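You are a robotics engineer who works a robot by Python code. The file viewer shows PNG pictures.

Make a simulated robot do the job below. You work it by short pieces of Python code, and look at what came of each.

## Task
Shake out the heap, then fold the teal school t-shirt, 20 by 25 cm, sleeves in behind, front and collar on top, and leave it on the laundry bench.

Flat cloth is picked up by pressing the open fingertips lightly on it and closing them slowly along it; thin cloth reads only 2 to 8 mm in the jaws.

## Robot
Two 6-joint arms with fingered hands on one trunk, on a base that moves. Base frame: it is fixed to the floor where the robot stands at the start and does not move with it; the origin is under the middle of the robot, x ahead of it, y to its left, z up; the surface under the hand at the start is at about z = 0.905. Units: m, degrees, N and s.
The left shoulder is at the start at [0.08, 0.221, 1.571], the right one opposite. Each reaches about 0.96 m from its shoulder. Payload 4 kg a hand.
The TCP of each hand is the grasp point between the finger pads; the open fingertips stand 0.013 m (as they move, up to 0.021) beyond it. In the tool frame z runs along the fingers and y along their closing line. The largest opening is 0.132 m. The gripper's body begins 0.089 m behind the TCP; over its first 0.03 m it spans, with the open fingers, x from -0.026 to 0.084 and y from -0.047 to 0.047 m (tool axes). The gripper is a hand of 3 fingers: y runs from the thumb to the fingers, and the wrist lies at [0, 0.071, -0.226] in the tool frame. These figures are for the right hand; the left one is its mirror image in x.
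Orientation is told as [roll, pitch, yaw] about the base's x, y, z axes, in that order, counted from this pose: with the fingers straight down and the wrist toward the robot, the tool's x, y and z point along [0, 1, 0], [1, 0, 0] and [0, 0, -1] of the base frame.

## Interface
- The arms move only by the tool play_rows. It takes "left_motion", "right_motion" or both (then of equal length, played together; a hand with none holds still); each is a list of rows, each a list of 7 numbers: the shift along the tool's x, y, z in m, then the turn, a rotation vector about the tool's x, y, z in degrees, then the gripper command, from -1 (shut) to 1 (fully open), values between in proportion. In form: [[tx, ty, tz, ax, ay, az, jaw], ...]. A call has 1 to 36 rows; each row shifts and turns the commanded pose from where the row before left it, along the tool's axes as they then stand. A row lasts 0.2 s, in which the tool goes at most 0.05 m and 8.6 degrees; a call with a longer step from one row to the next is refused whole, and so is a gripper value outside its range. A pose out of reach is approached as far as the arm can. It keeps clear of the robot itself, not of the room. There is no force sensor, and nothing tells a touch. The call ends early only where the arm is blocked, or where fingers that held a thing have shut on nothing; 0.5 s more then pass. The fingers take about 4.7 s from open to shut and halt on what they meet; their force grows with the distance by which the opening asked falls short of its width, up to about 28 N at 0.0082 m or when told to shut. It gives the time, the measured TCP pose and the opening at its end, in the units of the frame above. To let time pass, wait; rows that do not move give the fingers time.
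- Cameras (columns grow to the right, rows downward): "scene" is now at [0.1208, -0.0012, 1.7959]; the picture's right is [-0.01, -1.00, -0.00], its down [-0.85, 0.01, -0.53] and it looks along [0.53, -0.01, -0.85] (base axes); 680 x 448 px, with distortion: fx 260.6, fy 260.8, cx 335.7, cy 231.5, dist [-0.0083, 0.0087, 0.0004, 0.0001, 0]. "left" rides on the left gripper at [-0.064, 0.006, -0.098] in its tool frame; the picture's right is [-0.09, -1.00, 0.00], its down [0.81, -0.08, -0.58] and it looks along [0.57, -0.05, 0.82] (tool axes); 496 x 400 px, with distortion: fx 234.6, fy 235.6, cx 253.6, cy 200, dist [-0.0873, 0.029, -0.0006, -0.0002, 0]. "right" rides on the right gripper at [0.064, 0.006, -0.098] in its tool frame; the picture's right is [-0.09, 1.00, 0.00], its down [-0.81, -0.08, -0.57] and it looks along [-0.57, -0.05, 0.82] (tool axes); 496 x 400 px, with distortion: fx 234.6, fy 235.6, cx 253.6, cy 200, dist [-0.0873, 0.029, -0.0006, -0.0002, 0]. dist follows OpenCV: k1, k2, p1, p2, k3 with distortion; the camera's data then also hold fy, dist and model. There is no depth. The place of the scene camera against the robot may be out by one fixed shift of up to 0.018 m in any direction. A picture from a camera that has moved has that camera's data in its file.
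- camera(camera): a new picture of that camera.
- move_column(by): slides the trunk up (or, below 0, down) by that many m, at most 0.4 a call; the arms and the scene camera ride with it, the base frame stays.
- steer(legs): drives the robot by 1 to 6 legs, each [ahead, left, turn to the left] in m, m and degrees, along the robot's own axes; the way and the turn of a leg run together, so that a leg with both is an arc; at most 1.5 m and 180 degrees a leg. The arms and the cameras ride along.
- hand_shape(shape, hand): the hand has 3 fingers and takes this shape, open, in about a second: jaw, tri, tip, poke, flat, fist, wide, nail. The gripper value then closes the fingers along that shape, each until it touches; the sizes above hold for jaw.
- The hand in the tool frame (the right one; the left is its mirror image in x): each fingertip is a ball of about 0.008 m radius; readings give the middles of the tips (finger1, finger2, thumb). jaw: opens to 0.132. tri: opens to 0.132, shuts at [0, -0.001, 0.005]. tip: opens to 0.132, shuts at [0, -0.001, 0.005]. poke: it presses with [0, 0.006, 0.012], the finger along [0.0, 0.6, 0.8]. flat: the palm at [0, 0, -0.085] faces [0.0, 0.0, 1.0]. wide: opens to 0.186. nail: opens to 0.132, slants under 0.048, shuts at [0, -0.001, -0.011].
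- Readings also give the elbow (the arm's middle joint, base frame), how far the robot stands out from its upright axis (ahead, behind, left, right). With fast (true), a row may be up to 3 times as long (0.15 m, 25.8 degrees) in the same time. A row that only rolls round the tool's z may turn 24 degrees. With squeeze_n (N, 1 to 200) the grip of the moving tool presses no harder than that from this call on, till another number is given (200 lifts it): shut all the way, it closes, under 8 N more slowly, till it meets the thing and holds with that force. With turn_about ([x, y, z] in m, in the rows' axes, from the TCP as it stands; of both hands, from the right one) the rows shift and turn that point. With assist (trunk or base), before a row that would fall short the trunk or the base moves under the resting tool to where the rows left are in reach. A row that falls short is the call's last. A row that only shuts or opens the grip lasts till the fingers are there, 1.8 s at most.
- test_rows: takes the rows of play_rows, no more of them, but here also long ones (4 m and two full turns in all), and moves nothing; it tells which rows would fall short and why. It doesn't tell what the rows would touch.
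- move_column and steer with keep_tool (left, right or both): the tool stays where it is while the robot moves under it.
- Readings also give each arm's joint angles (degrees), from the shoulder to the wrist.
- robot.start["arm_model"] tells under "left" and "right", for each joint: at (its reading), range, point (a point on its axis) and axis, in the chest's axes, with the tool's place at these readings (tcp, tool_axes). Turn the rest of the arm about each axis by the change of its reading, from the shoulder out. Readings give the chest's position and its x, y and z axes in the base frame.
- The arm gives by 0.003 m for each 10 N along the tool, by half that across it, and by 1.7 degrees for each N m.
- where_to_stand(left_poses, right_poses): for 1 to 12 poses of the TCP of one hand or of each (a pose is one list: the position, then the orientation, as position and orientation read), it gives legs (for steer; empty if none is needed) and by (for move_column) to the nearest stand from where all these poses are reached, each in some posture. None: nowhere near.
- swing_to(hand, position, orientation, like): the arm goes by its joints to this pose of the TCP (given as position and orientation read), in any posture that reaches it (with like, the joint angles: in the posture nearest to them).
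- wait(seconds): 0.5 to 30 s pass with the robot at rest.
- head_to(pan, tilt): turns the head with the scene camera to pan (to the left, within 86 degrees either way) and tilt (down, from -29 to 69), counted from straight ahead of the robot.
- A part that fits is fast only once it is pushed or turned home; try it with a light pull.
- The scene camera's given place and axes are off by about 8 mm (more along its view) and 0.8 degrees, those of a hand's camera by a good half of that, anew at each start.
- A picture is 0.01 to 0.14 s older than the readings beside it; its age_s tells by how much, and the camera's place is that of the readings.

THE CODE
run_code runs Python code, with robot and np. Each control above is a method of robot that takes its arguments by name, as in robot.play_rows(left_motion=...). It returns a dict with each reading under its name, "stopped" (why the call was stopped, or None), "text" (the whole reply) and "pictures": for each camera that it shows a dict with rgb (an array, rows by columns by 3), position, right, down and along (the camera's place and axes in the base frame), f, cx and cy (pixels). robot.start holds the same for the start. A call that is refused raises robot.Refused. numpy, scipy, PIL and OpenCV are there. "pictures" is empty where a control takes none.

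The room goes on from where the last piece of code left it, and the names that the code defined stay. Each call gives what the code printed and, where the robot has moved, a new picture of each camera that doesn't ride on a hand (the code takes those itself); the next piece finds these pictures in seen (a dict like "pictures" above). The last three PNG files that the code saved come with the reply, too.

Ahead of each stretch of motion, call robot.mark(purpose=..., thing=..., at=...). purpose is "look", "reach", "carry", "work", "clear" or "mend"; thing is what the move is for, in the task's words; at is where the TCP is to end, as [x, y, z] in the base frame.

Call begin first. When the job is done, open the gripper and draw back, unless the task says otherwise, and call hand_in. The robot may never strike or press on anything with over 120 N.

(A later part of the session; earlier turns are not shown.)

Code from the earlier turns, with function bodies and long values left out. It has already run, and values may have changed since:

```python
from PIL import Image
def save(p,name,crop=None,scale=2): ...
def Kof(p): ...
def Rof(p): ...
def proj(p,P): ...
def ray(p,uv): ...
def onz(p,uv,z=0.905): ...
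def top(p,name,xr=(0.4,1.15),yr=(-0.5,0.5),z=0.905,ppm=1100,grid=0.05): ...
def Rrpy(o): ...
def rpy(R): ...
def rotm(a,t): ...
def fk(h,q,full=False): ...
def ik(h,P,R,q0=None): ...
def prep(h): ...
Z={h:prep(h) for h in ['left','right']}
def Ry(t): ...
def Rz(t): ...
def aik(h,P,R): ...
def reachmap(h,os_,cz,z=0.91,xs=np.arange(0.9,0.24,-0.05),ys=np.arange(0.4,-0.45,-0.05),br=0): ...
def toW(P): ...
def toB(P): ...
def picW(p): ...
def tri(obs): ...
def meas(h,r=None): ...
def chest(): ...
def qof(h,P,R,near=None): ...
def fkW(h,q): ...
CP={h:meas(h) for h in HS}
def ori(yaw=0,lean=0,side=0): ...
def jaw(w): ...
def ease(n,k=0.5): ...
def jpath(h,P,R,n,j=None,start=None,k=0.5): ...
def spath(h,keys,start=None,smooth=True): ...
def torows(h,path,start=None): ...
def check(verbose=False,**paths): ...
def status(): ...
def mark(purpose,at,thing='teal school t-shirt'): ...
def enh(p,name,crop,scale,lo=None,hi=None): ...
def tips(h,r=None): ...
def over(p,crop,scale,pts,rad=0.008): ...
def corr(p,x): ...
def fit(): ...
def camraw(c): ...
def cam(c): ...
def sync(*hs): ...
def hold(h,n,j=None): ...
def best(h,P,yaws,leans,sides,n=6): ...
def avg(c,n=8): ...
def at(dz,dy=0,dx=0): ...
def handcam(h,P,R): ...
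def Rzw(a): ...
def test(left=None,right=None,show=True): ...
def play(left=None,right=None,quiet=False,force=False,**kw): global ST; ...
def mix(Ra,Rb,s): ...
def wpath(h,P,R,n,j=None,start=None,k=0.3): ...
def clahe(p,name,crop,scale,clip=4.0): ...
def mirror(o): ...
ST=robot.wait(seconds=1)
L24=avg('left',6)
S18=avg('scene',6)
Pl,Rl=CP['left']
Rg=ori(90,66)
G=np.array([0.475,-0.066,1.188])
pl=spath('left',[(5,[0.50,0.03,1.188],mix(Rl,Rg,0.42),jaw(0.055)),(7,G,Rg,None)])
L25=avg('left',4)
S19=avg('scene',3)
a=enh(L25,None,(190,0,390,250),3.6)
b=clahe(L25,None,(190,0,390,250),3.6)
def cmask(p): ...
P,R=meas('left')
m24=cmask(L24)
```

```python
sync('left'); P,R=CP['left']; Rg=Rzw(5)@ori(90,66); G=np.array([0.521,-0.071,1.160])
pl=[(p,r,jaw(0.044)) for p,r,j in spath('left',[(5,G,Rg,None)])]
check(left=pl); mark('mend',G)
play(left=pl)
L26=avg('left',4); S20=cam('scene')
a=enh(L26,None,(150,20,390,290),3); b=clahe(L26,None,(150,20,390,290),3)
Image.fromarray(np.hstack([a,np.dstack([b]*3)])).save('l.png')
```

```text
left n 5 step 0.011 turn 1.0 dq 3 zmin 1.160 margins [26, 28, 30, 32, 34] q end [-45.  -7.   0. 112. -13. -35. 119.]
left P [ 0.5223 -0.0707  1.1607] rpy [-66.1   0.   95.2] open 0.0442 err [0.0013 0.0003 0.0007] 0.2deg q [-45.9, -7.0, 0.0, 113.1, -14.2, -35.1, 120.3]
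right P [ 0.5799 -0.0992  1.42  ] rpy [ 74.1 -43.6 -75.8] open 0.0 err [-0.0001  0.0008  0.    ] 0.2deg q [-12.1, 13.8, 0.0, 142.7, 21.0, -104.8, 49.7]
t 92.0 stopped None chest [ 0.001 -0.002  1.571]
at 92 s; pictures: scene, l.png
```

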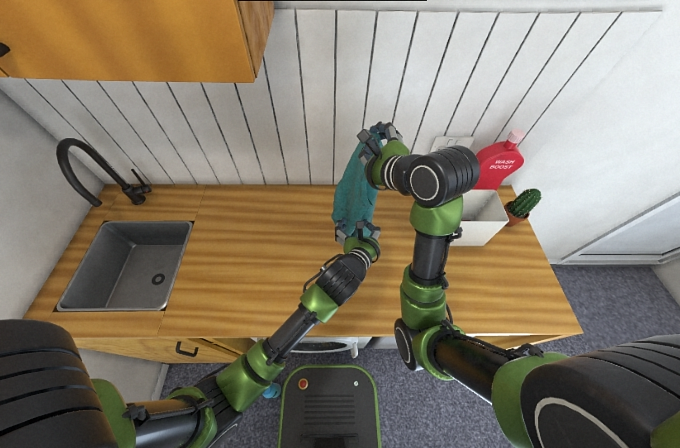

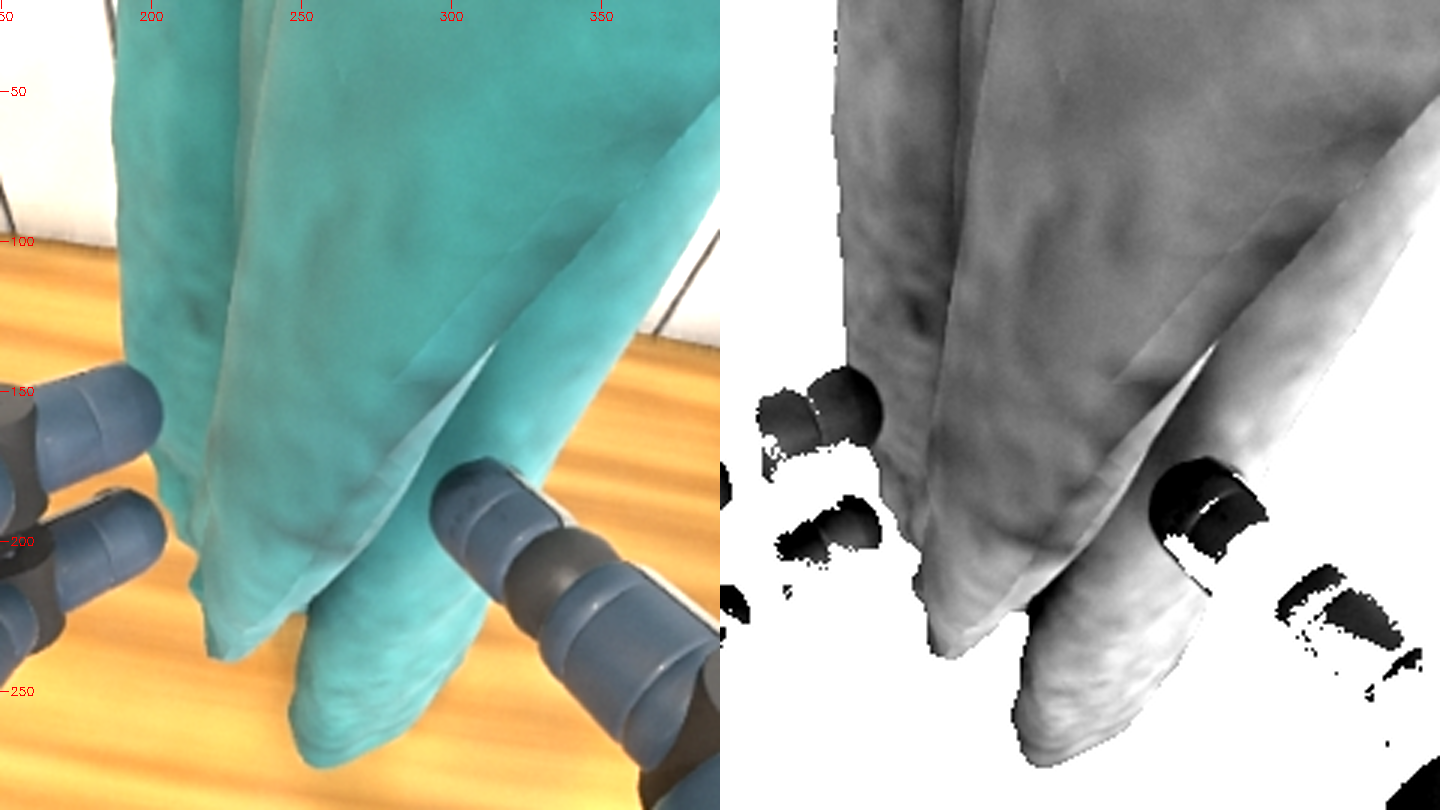

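```python
P,R=meas('left')
for a,b in [((262,160),(262,203)),((299,104),(314,134)),((280,116),(282,147)),((232,140),(220,173)),((231,211),(224,239)),((260,243),(257,275)),((220,114),(216,124)),((250,160),(244,198))]:
    X,e=tri([(L25,a),(L26,b)]); print(a,X,e,'tool',R.T@(X-P))
print(tips('left'))
```

```text
(262, 160) [ 0.514  -0.0766  1.1619] [0.0013, 0.0013] tool [ 0.0025 -0.0052 -0.0084]
(299, 104) [ 0.5063 -0.0866  1.2138] [0.0003, 0.0003] tool [-0.0415 -0.0144 -0.0374]
(280, 116) [ 0.5119 -0.08    1.2013] [0.0003, 0.0003] tool [-0.0326 -0.0083 -0.0266]
(232, 140) [ 0.5235 -0.0552  1.1676] [0.0013, 0.0013] tool [-0.0074  0.0153 -0.0004]
(231, 211) [ 0.5395 -0.0528  1.0386] [0.0004, 0.0004] tool [0.104  0.0162 0.0666]
(260, 243) [ 0.5232 -0.0934  0.9844] [0.0007, 0.0007] tool [ 0.1617 -0.0227  0.0704]
(220, 114) [ 0.5961 -0.0366  1.1293] [0.0, 0.0] tool [-0.0023  0.0273  0.0828]
(250, 160) [ 0.5202 -0.0682  1.1535] [0.0007, 0.0007] tool [0.0073 0.0026 0.0012]
[[ 0.5286 -0.04    1.169 ]
 [ 0.5196 -0.0399  1.1479]
 [ 0.529  -0.1007  1.159 ]]
at 92 s; pictures: none, as the robot has not moved
```

```python
sync('left'); P,R=CP['left']; G=P+R@np.array([0.0,0.001,0.010])
pl=[(P+(G-P)*0.5,R,jaw(0.038)),(G,R,jaw(0.03)),(G,R,-1),(G,R,-1)]
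mark('mend',G)
play(left=pl); print(ST['left_fingertips'])
L27=cam('left'); S21=cam('scene')
save(L27,'l.png',scale=2.4); save(S21,'s.png',(270,130,420,290),6)
```

```text
left P [ 0.5308 -0.0687  1.1559] rpy [-66.   -0.   95.2] open 0.0132 err [-0.0004  0.0001 -0.0007] 0.1deg q [-44.6, -6.4, 0.0, 111.7, -12.3, -34.1, 118.4]
right P [ 0.58   -0.0992  1.4199] rpy [ 74.  -43.6 -75.8] open 0.0 err [-0.      0.0008 -0.0001] 0.2deg q [-12.0, 13.8, 0.0, 142.7, 21.0, -104.8, 49.7]
t 93.8 stopped None chest [ 0.001 -0.002  1.571]
[[-0.0129, 0.0058, 0.0012], [0.0119, 0.0067, 0.0021], [-0.0006, -0.005, -0.001]]
at 94 s; pictures: scene, l.png, s.png
```

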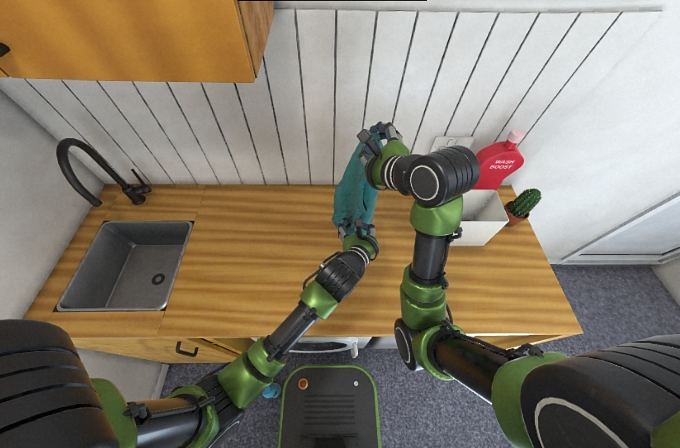

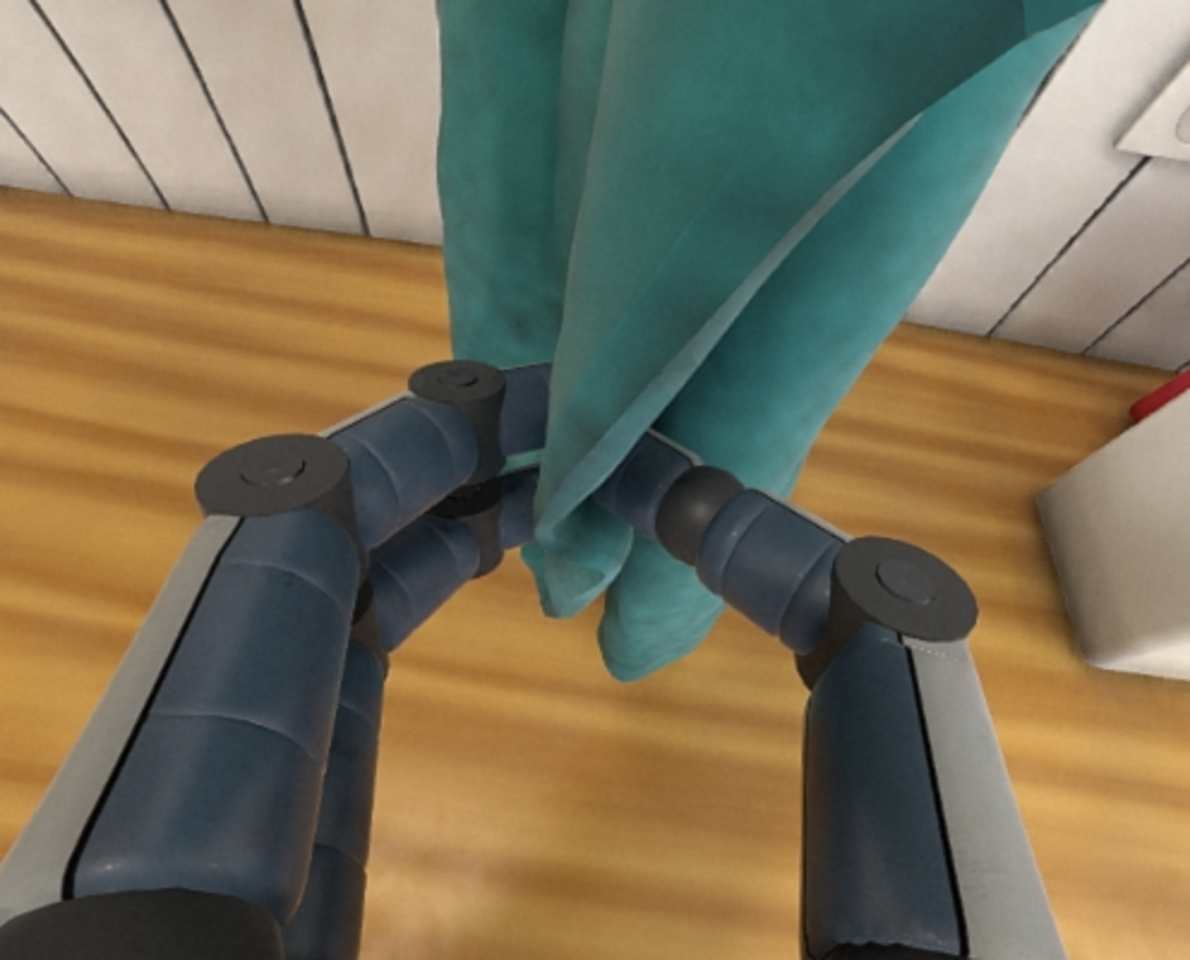

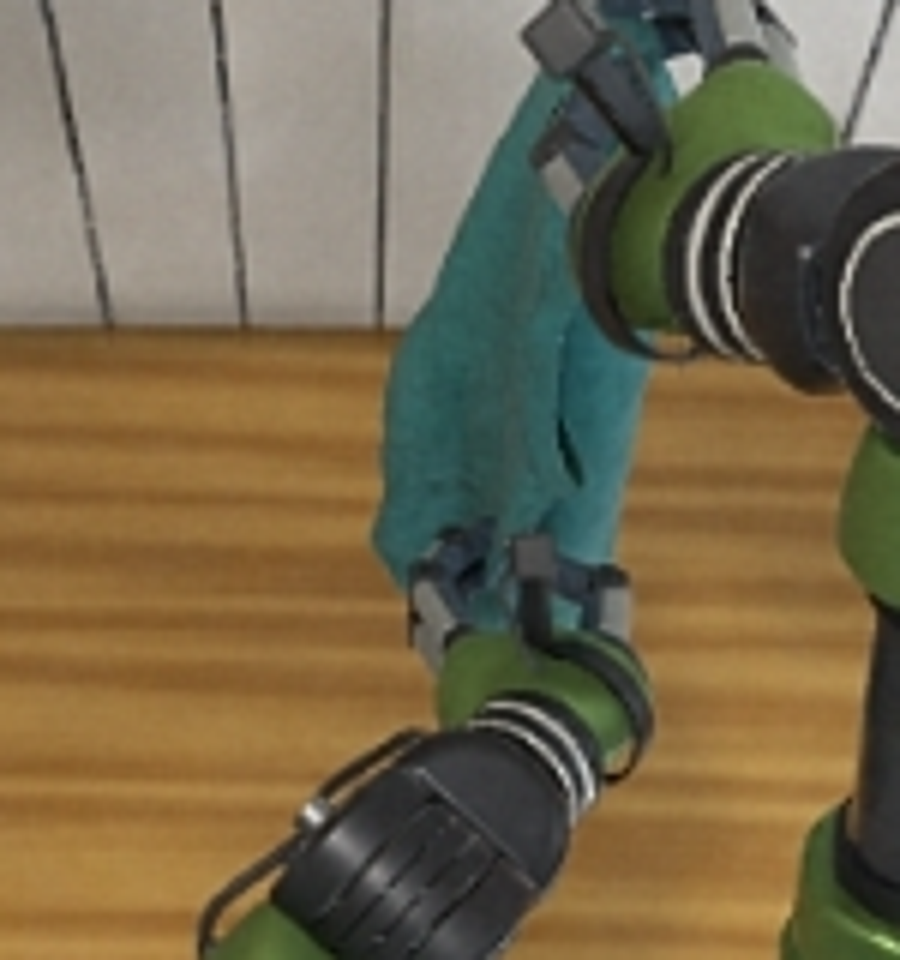

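```python
sync()
Pl,Rl=CP['left']; Pr,Rr=CP['right']
RL=ori(25,82,-10); RR=ori(-25,82,10)
n=16; rel0=Pl-Pr; rel1=np.array([0,0.268,0]); pl=[];pr=[]
for s_ in ease(n,0.4):
    s_=min(s_,1); p=Pr+(np.array([0.61,-0.17,1.42])-Pr)*s_
    v=rel0*(1-s_)+rel1*s_; v=v/np.linalg.norm(v)*(np.linalg.norm(rel0)*(1-s_)+0.268*s_-0.008*np.sin(np.pi*s_))
    pr.append((p,mix(Rr,RR,s_),-1)); pl.append((p+v,mix(Rl,RL,s_),-1))
check(left=pl,right=pr)
mark('work',pl[-1][0])
play(left=pl,right=pr); print(ST['left_fingertips'],ST['right_fingertips'])
L28=cam('left'); R28=cam('right'); S22=cam('scene')
Image.fromarray(np.hstack([L28['rgb'],R28['rgb']])).resize((1488,600),Image.BICUBIC).save('r.png'); save(S22,'s.png',(240,90,450,290),5)
```

```text
left n 16 step 0.032 turn 4.4 dq 8 zmin 1.159 margins [34, 33, 31, 29, 26, 24, 20, 17, 15, 12, 11, 10, 9, 9, 9, 10] q end [ -13.   16.    0.  137.   13. -102.   39.]
right n 16 step 0.006 turn 0.8 dq 1 zmin 1.420 margins [5, 5, 5, 5, 6, 6, 6, 6, 6, 7, 7, 7, 7, 8, 8, 8] q end [  -1.   15.    0.  138.   23. -105.   34.]
left P [0.6108 0.0978 1.4201] rpy [-75.8 -54.   77.1] open 0.0104 err [ 0.0008 -0.0002  0.0001] 0.4deg q [-13.4, 15.8, 0.0, 137.9, 13.1, -103.5, 39.8]
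right P [ 0.61   -0.1701  1.4199] rpy [ 76.2 -53.9 -77.1] open 0.0 err [-0.     -0.0001 -0.0001] 0.4deg q [-1.0, 14.7, 0.0, 139.6, 23.1, -105.5, 34.5]
t 97.7 stopped None chest [ 0.002 -0.002  1.571]
[[-0.0114, 0.0062, 0.0022], [0.0119, 0.0067, 0.0021], [0.0008, -0.004, -0.0008]] [[0.0122, 0.0018, 0.0048], [-0.0122, 0.003, 0.0064], [-0.0003, -0.0068, 0.0041]]
at 98 s; pictures: scene, r.png, s.png
```

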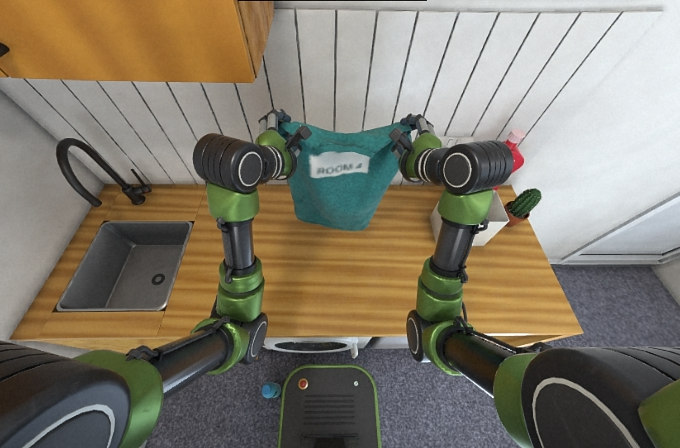

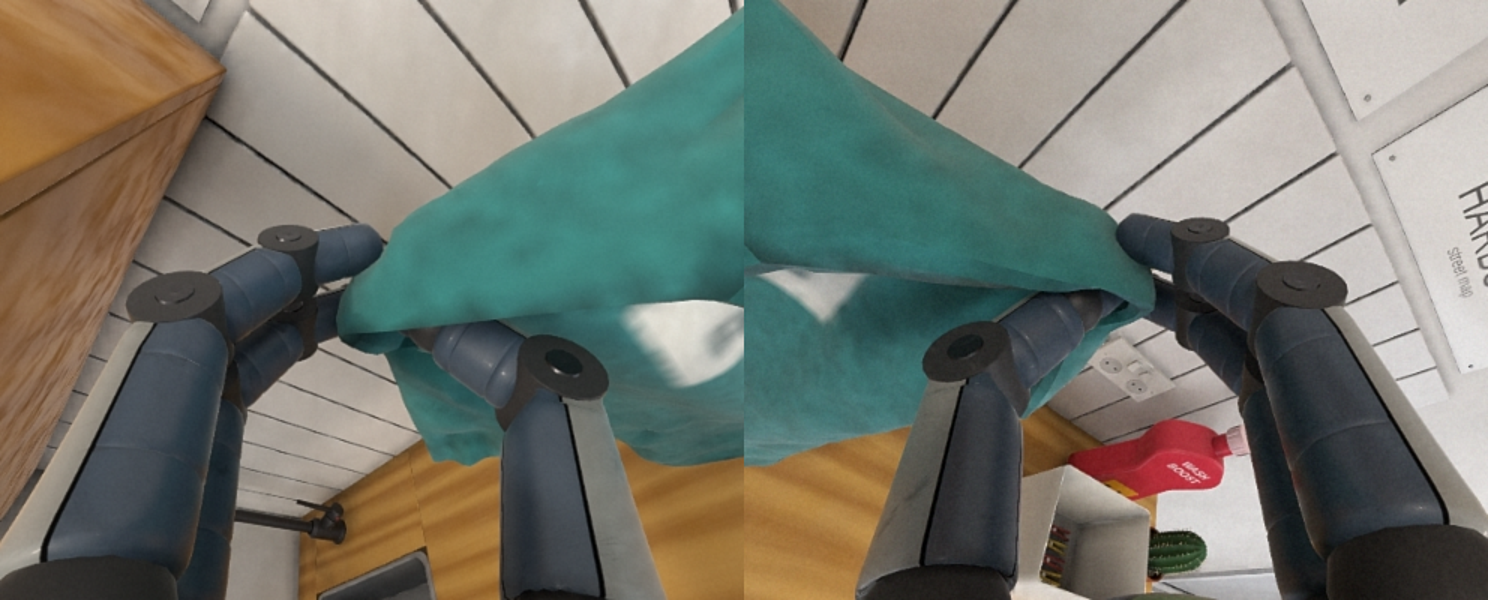

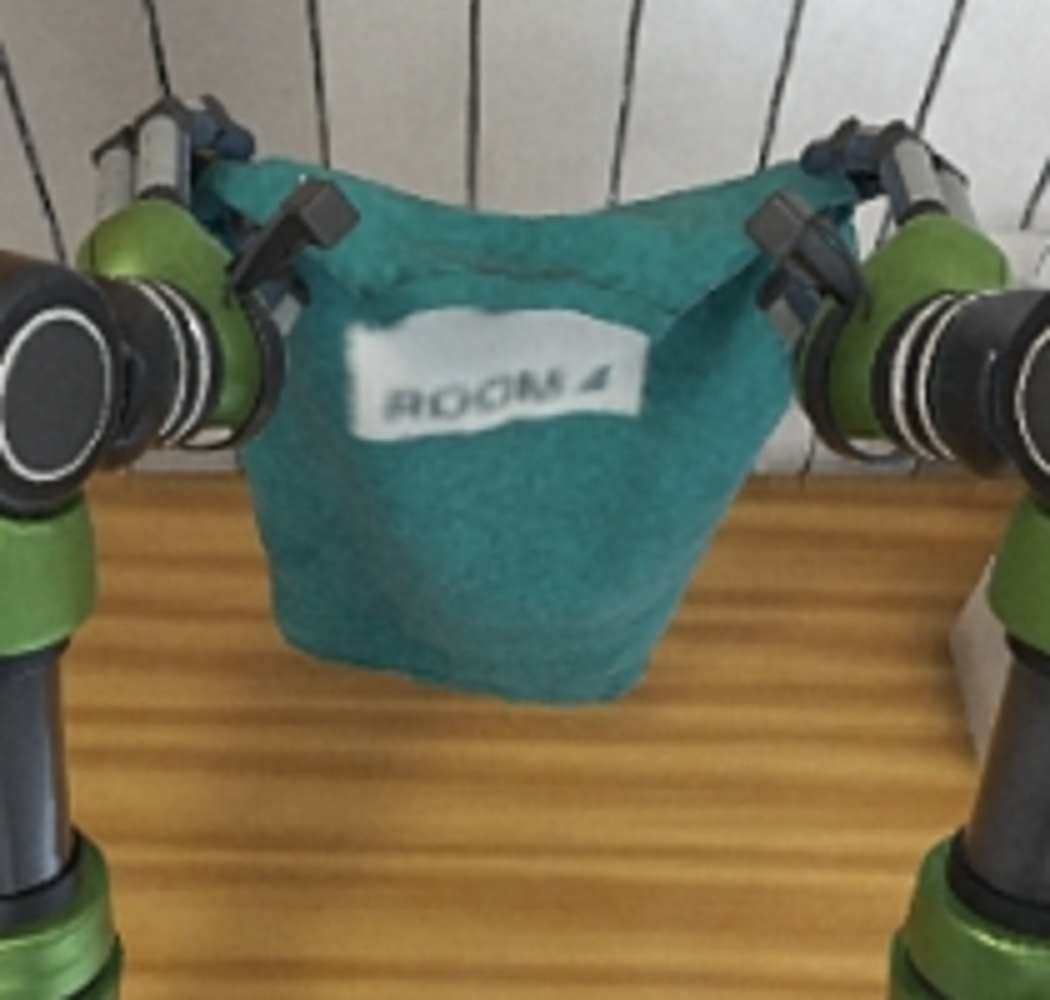

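```python
sync()
RL=ori(20,86,-8); RR=ori(-20,86,8)
def both(c,half,RL,RR,j=-1):
    c=np.array(c,float); return (c+[0,half,0],RL,j),(c-[0,half,0],RR,j)
c0=np.array([0.64,-0.04,1.46]); H=0.139
pl=spath('left',[(4,c0+[0,H,0],RL,-1)]); pr=spath('right',[(4,c0-[0,H,0],RR,-1)])
for d in [(0,0,0),(0.05,0,-0.10),(0,0,0),(0,0,0),(0.05,0,-0.10),(0,0,0),(0,0,0),(0.05,0,-0.10),(0.03,0,-0.03),(0.03,0,-0.04),(0.03,0,-0.04)]:
    a,b=both(c0+d,H,RL,RR); pl.append(a); pr.append(b)
check(left=pl,right=pr)
mark('work',pl[-1][0])
play(left=pl,right=pr,fast=True); print(ST['left_fingertips'],ST['right_fingertips'])
L29=cam('left'); R29=cam('right'); S23=cam('scene')
Image.fromarray(np.hstack([L29['rgb'],R29['rgb']])).resize((1488,600),Image.BICUBIC).save('r.png'); save(S23,'s.png',(240,90,450,290),5)
```

```text
left n 15 step 0.112 turn 2.1 dq 20 zmin 1.360 margins [10, 11, 10, 10, 10, 26, 10, 10, 26, 10, 10, 26, 17, 19, 19] q end [-13.  20.   0. 127.   8. -95.  31.]
right n 15 step 0.112 turn 2.1 dq 20 zmin 1.360 margins [9, 8, 8, 8, 8, 25, 8, 8, 25, 8, 8, 25, 15, 17, 17] q end [ -1.  19.   0. 129.  17. -98.  25.]
left P [0.6705 0.0988 1.4197] rpy [-82.4 -61.8  82.7] open 0.0101 err [ 0.0005 -0.0002 -0.0003] 0.4deg q [-13.0, 19.4, 0.0, 127.9, 8.0, -95.4, 30.9]
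right P [ 0.6705 -0.1792  1.4195] rpy [ 81.2 -61.8 -81.7] open 0.0 err [ 0.0005 -0.0002 -0.0005] 0.2deg q [-1.3, 18.7, 0.0, 129.7, 17.0, -98.3, 25.3]
t 101.5 stopped None chest [ 0.002 -0.002  1.571]
[[-0.0114, 0.0062, 0.0022], [0.0119, 0.006, 0.0026], [0.0008, -0.004, -0.0008]] [[0.0122, 0.0018, 0.0048], [-0.0122, 0.003, 0.0064], [-0.0003, -0.0068, 0.0041]]
at 102 s; pictures: scene, r.png, s.png
```

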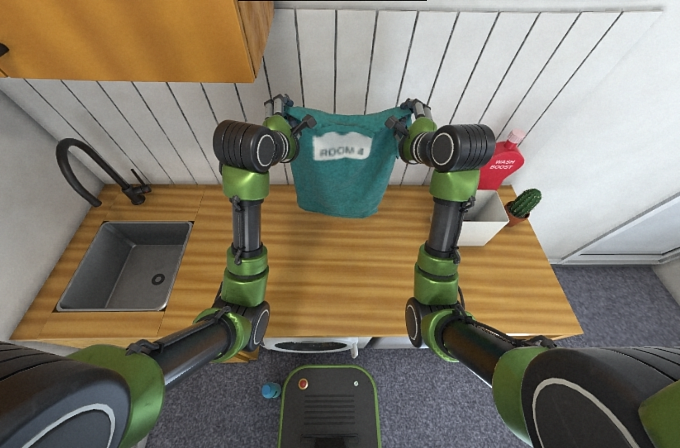

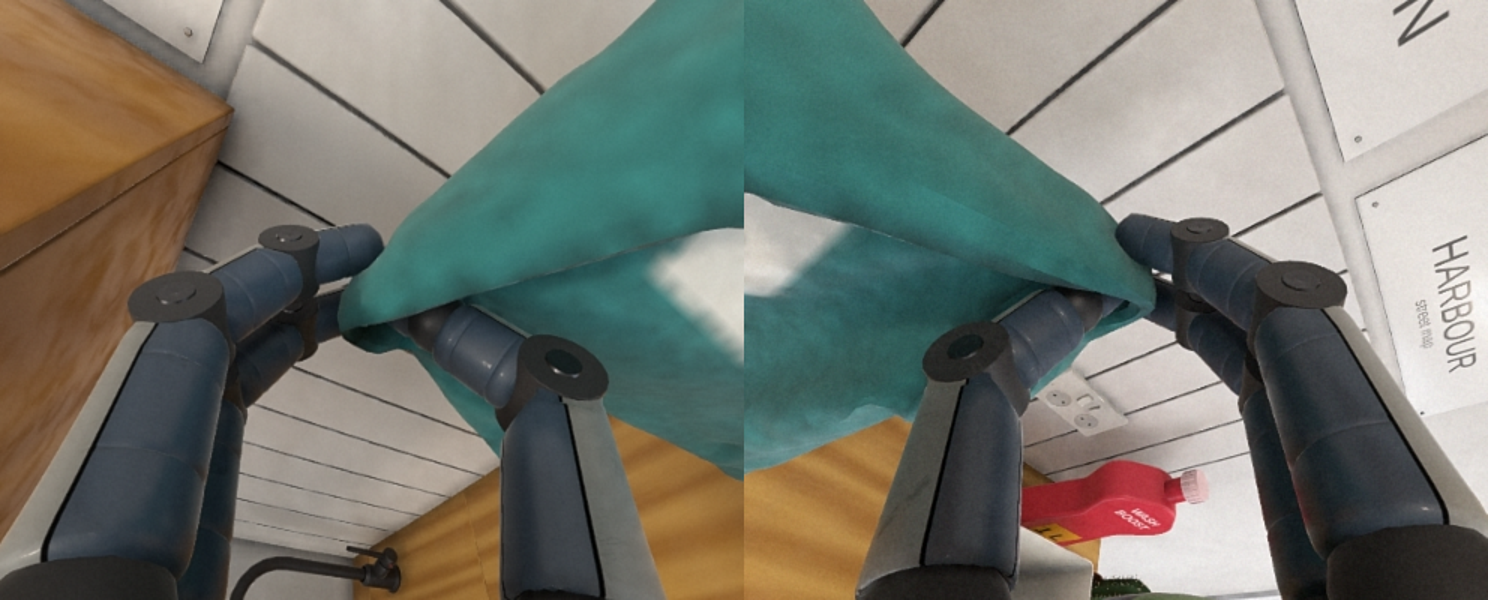

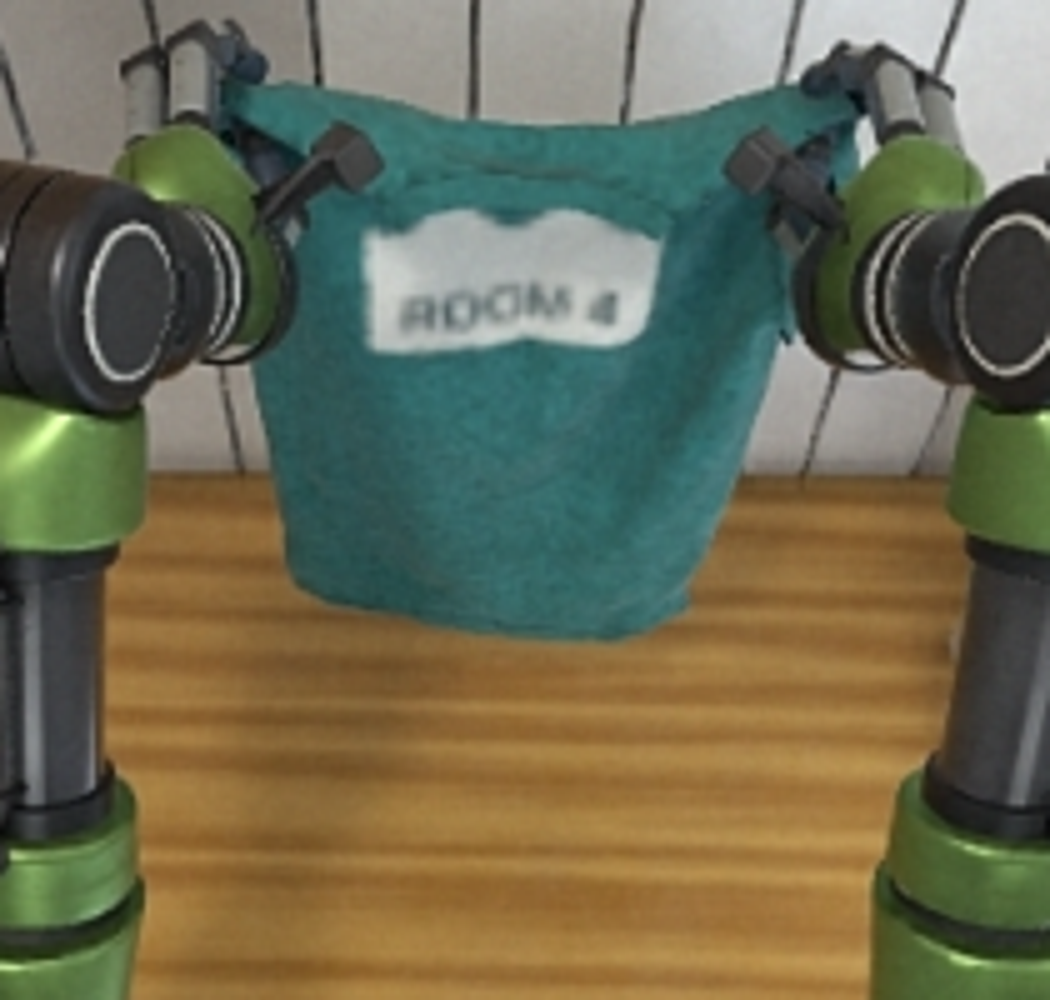

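```python
ST=robot.wait(seconds=1.0)
S23=cam('scene')
def onx(p,uv,x):
    d=ray(p,uv); t=(x-p['position'][0])/d[:,0]; return p['position']+d*t[:,None]
m=cmask(S23); cols=[300,315,335,355,372]
uv=[(c,np.nonzero(m[150:260,c])[0].max()+150.5) for c in cols]; print(uv); print(onx(S23,uv,0.675))
sync()
cy=-0.04
keys=[(6,[0.80,1.335],ori(15,84,-6)),(4,[0.745,1.255],ori(12,78,-5)),(13,[0.42,0.995],ori(0,42,0))]
def mirR(R):
    M=np.diag([1,-1,1.]); return M@R@np.diag([-1,1,1.])
pl=spath('left',[(n,[p[0],cy+H,p[1]],R,-1) for n,p,R in keys]); pr=spath('right',[(n,[p[0],cy-H,p[1]],mirR(R),-1) for n,p,R in keys])
check(left=pl,right=pr); print([np.round(p[[0,2]],3).tolist() for p,_,_ in pl]); test(left=pl,right=pr)
print([np.round(p+r@Z['left']['wt'],2).tolist() for p,r,_ in pl[:10]])
```

```text
[(300, np.float64(205.5)), (315, np.float64(209.5)), (335, np.float64(213.5)), (355, np.float64(214.5)), (372, np.float64(211.5))]
[[ 0.675   0.1049  1.0444]
 [ 0.675   0.053   1.021 ]
 [ 0.675  -0.0198  0.9968]
 [ 0.675  -0.0944  0.9912]
 [ 0.675  -0.1553  1.011 ]]
left n 23 step 0.041 turn 3.0 dq 9 zmin 0.995 margins [23, 27, 30, 33, 35, 37, 37, 36, 35, 35, 33, 30, 28, 27, 25, 23, 22, 21, 20, 19, 19, 18, 19] q end [-26. -17.   0. 114.  -1. -96.  26.]
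right n 23 step 0.041 turn 3.0 dq 9 zmin 0.995 margins [21, 24, 28, 31, 33, 35, 35, 34, 34, 33, 31, 29, 27, 25, 24, 22, 21, 20, 19, 19, 19, 19, 20] q end [-10. -20.   0. 117.  -0. -95.  10.]
[[0.709, 1.408], [0.742, 1.396], [0.767, 1.382], [0.785, 1.367], [0.796, 1.351], [0.8, 1.335], [0.795, 1.317], [0.781, 1.297], [0.763, 1.276], [0.745, 1.255], [0.728, 1.235], [0.709, 1.215], [0.689, 1.195], [0.668, 1.175], [0.646, 1.155], [0.622, 1.135], [0.597, 1.115], [0.571, 1.095], [0.543, 1.075], [0.515, 1.055], [0.484, 1.035], [0.453, 1.015], [0.42, 0.995]]
every row is in reach
left fingertips at the last pose, as now bent (base frame): [[0.69, -0.015, 0.998], [0.696, 0.008, 0.998], [0.684, -0.001, 0.994]]
right fingertips at the last pose, as now bent (base frame): [[0.636, -0.263, 0.992], [0.632, -0.287, 0.992], [0.626, -0.273, 0.986]]
[[0.49, 0.13, 1.49], [0.52, 0.13, 1.48], [0.55, 0.13, 1.46], [0.57, 0.13, 1.45], [0.58, 0.13, 1.44], [0.58, 0.13, 1.42], [0.58, 0.13, 1.41], [0.57, 0.13, 1.4], [0.55, 0.12, 1.38], [0.54, 0.12, 1.37]]
at 104 s; pictures: scene
```

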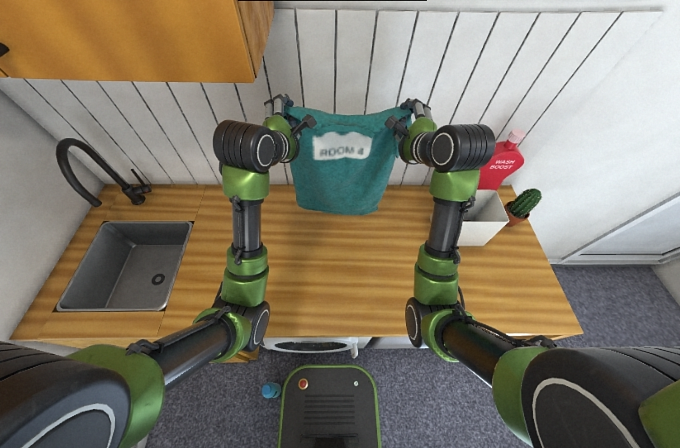

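```python
keys=[(3,[0.755,1.368],ori(17,85,-7)),(3,[0.80,1.333],ori(15,84,-6)),(4,[0.745,1.26],ori(12,78,-5)),(14,[0.405,0.99],ori(0,42,0))]
pl=spath('left',[(n,[p[0],cy+H,p[1]],R,-1) for n,p,R in keys]); pr=spath('right',[(n,[p[0],cy-H,p[1]],mirR(R),-1) for n,p,R in keys])
check(left=pl,right=pr)
mark('carry',pl[-1][0])
play(left=pl,right=pr); print(ST['left_fingertips'],ST['right_fingertips'])
L30=cam('left'); R30=cam('right'); S24=cam('scene')
Image.fromarray(np.hstack([L30['rgb'],R30['rgb']])).resize((1488,600),Image.BICUBIC).save('r.png')
top(S24,'t.png',xr=(0.22,0.92),yr=(-0.42,0.34),ppm=1400,z=0.908)
```

```text
left n 24 step 0.038 turn 2.8 dq 8 zmin 0.990 margins [24, 28, 31, 33, 35, 37, 36, 36, 35, 34, 32, 30, 28, 26, 25, 23, 22, 21, 20, 20, 19, 19, 19, 20] q end [-27. -19.   0. 115.  -1. -95.  27.]
right n 24 step 0.038 turn 2.8 dq 8 zmin 0.990 margins [21, 25, 29, 31, 33, 35, 35, 34, 33, 32, 30, 28, 27, 25, 23, 22, 21, 20, 20, 19, 19, 20, 20, 21] q end [-11. -23.   0. 118.  -0. -93.  11.]
left P [0.4039 0.1003 0.9903] rpy [  0.3 -41.8  -0.3] open 0.0098 err [-0.0011  0.0013  0.0003] 0.3deg q [-27.7, -19.2, 0.0, 115.8, -1.1, -95.0, 27.5]
right P [ 0.4065 -0.1776  0.989 ] rpy [  0.  -42.3  -0.2] open 0.0 err [ 0.0015  0.0014 -0.001 ] 0.4deg q [-11.3, -23.1, 0.0, 118.2, -0.5, -92.7, 11.4]
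t 109.9 stopped None chest [-0.    -0.002  1.571]
[[-0.0114, 0.0062, 0.0022], [0.0119, 0.006, 0.0026], [-0.0006, -0.0047, -0.002]] [[0.0122, 0.0018, 0.0048], [-0.0122, 0.003, 0.0064], [-0.0003, -0.0068, 0.0041]]
at 110 s; pictures: scene, r.png, t.png
```

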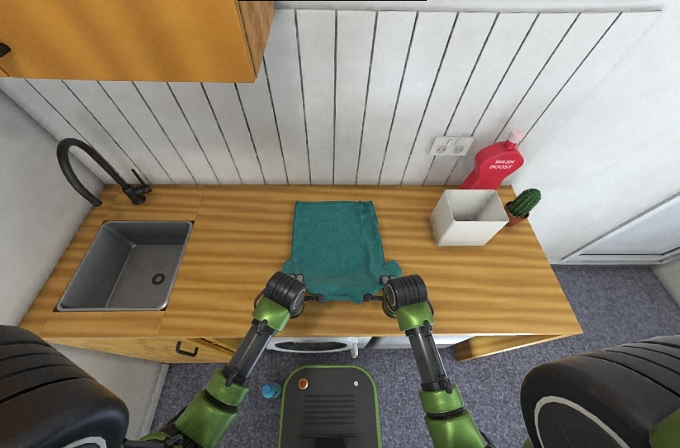

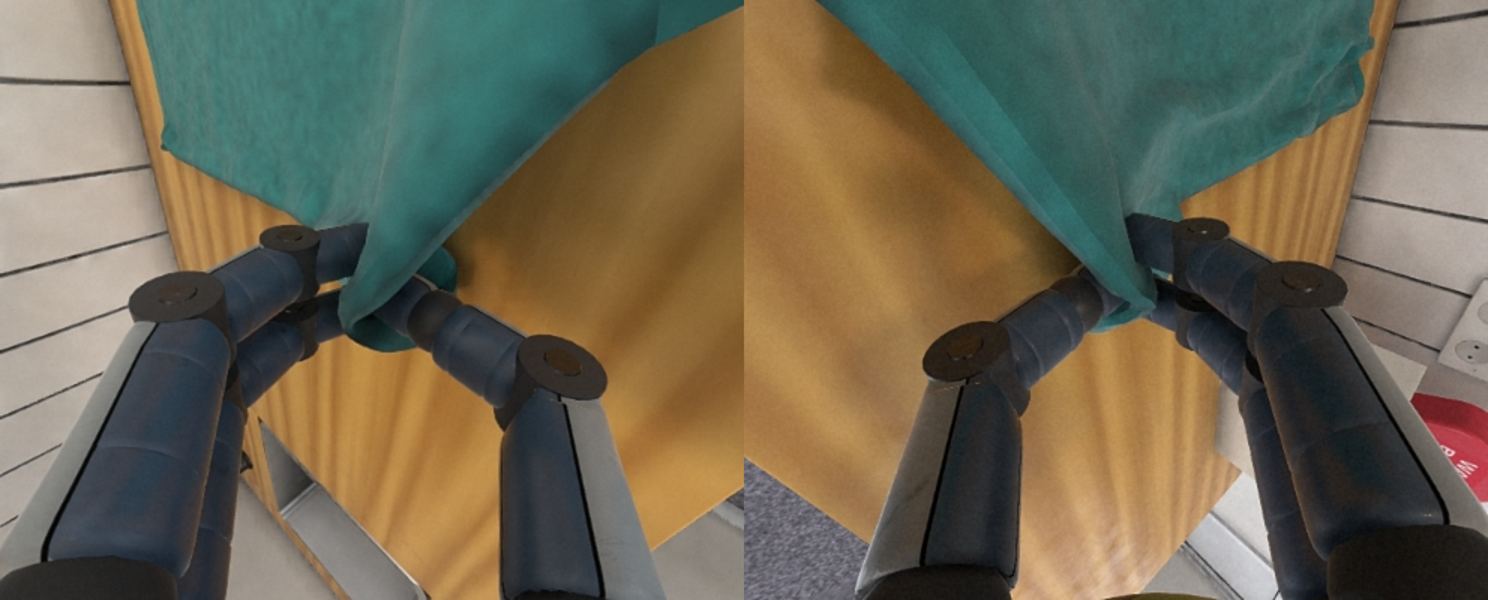

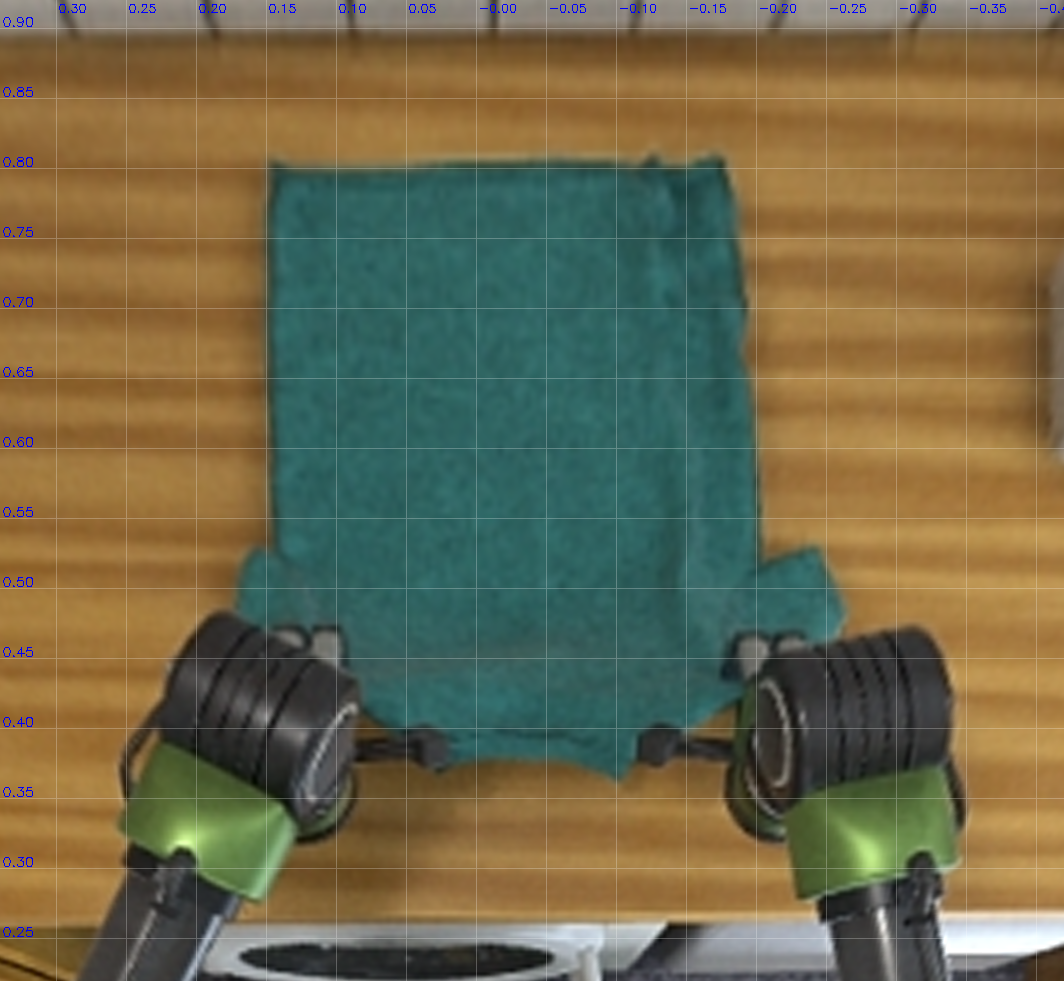

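```python
keys=[(4,[0.368,0.955],ori(0,32,0)),(4,[0.343,0.931],ori(0,24,0))]
pl=spath('left',[(n,[p[0],cy+H,p[1]],R,-1) for n,p,R in keys]); pr=spath('right',[(n,[p[0],cy-H,p[1]],mirR(R),-1) for n,p,R in keys])
check(left=pl,right=pr)
mark('carry',pl[-1][0])
play(left=pl,right=pr); print(ST['left_fingertips'],ST['right_fingertips'])
L31=cam('left'); R31=cam('right'); S25=cam('scene')
Image.fromarray(np.hstack([L31['rgb'],R31['rgb']])).resize((1488,600),Image.BICUBIC).save('r.png')
top(S25,'t.png',xr=(0.22,0.85),yr=(-0.42,0.34),ppm=1400,z=0.908)
```

```text
left n 8 step 0.014 turn 2.5 dq 2 zmin 0.931 margins [19, 17, 16, 14, 13, 12, 11, 10] q end [ -26.  -17.    0.  107.    7. -105.   27.]
right n 8 step 0.014 turn 2.5 dq 2 zmin 0.931 margins [20, 18, 16, 15, 13, 12, 11, 9] q end [ -10.  -21.    0.  110.    3. -105.   11.]
left P [0.3419 0.1005 0.9316] rpy [  0.2 -23.8  -0.1] open 0.0098 err [-0.0011  0.0015  0.0006] 0.3deg q [-26.7, -17.6, 0.0, 108.0, 7.3, -104.9, 27.6]
right P [ 0.3452 -0.1773  0.9293] rpy [  0.2 -24.3  -0.4] open 0.0 err [ 0.0022  0.0017 -0.0017] 0.5deg q [-10.6, -21.1, 0.0, 110.1, 3.3, -104.4, 11.4]
t 112.8 stopped None chest [-0.001 -0.002  1.571]
[[-0.0114, 0.0062, 0.0022], [0.0119, 0.006, 0.0026], [-0.0006, -0.0047, -0.002]] [[0.0122, 0.0018, 0.0048], [-0.0122, 0.003, 0.0064], [-0.0003, -0.0068, 0.0041]]
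at 113 s; pictures: scene, r.png, t.png
```

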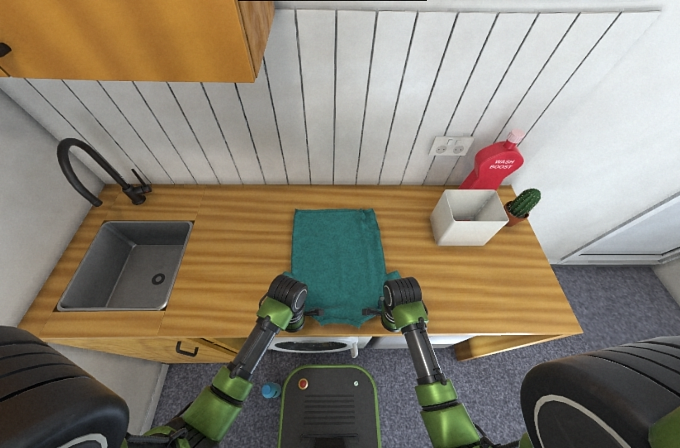

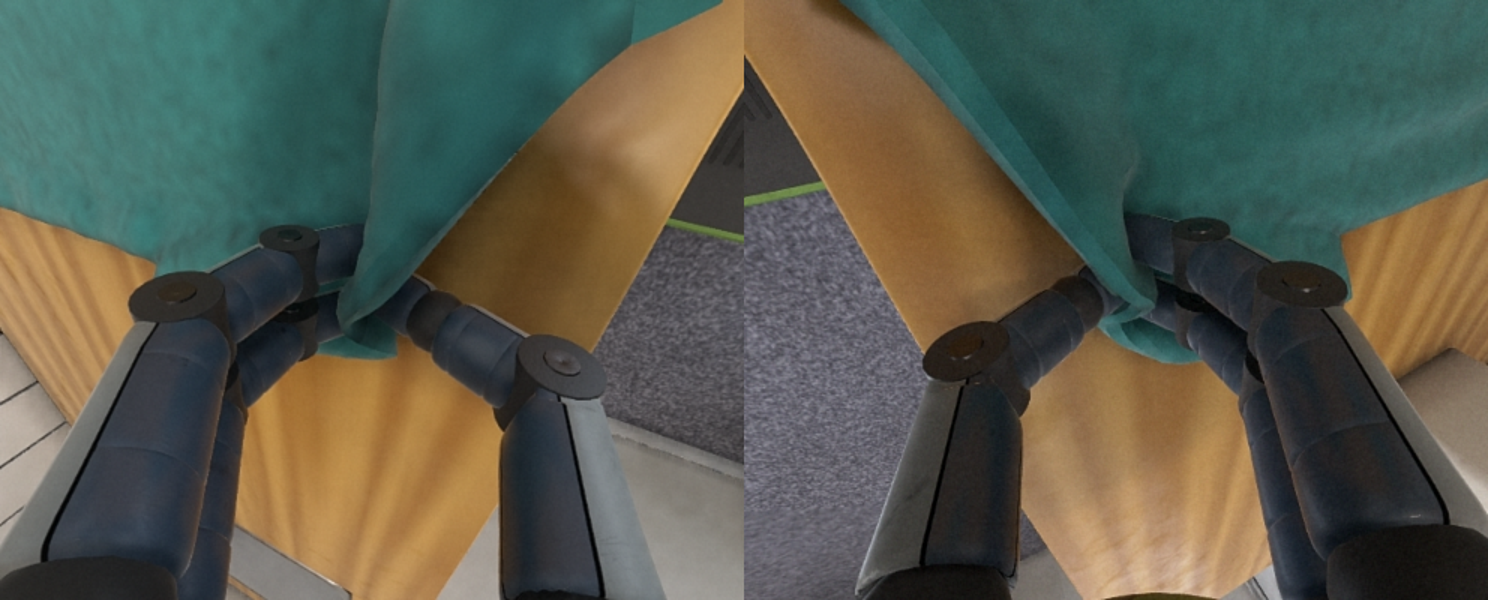

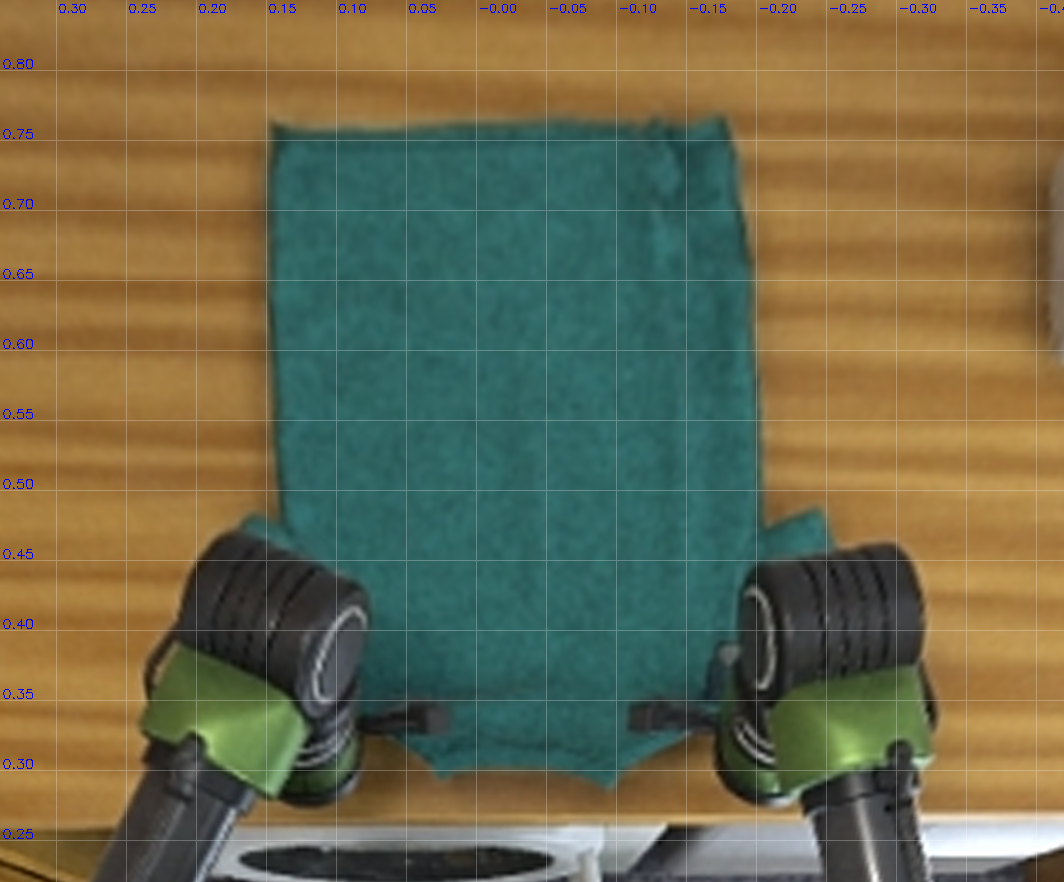

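```python
Pl,Rl=CP['left']; Pr,Rr=CP['right']
def rel(h,sg,G,Rg):
    P,R=CP[h]
    a=[(P,R,jaw(0.028))]
    a+=spath(h,[(3,P+[-0.028,0,0.006],R,jaw(0.036)),(3,P+[-0.035,0.015*sg,0.05],mix(R,Rg,0.1),jaw(0.05)),(10,G,Rg,None)],start=(P,R,jaw(0.028)))
    return a
pl=rel('left',1,[0.43,0.25,1.06],ori(90,20)); pr=rel('right',-1,[0.43,-0.30,1.06],ori(-90,25))
check(left=pl,right=pr)
mark('clear',pl[-1][0])
play(left=pl,right=pr)
L32=cam('left'); R32=cam('right'); S26=avg('scene',4)
Image.fromarray(np.hstack([L32['rgb'],R32['rgb']])).resize((1488,600),Image.BICUBIC).save('r.png')
top(S26,'t.png',xr=(0.22,0.85),yr=(-0.42,0.34),ppm=1400,z=0.908)
```

```text
left n 17 step 0.030 turn 8.1 dq 5 zmin 0.931 margins [10, 10, 10, 10, 9, 7, 6, 6, 7, 7, 7, 7, 7, 8, 9, 10, 13] q end [  20.  -12.    0.  121.   45. -102.   75.]
right n 17 step 0.027 turn 8.1 dq 6 zmin 0.931 margins [9, 10, 10, 10, 9, 6, 4, 3, 3, 2, 1, 1, 1, 2, 4, 7, 10] q end [  30.  -12.    0.  119.   48. -104.   65.]
left P [0.429  0.2511 1.0609] rpy [-19.9   0.1  90.1] open 0.0486 err [-0.001   0.0011  0.0009] 0.2deg q [20.7, -12.4, 0.0, 121.5, 45.4, -102.6, 75.2]
right P [ 0.431  -0.299   1.0592] rpy [ 25.4   0.  -90. ] open 0.0493 err [ 0.001   0.001  -0.0008] 0.4deg q [30.0, -12.3, 0.0, 119.8, 48.0, -104.0, 64.5]
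t 117.6 stopped None chest [-0.001 -0.002  1.571]
at 118 s; pictures: scene, r.png, t.png
```

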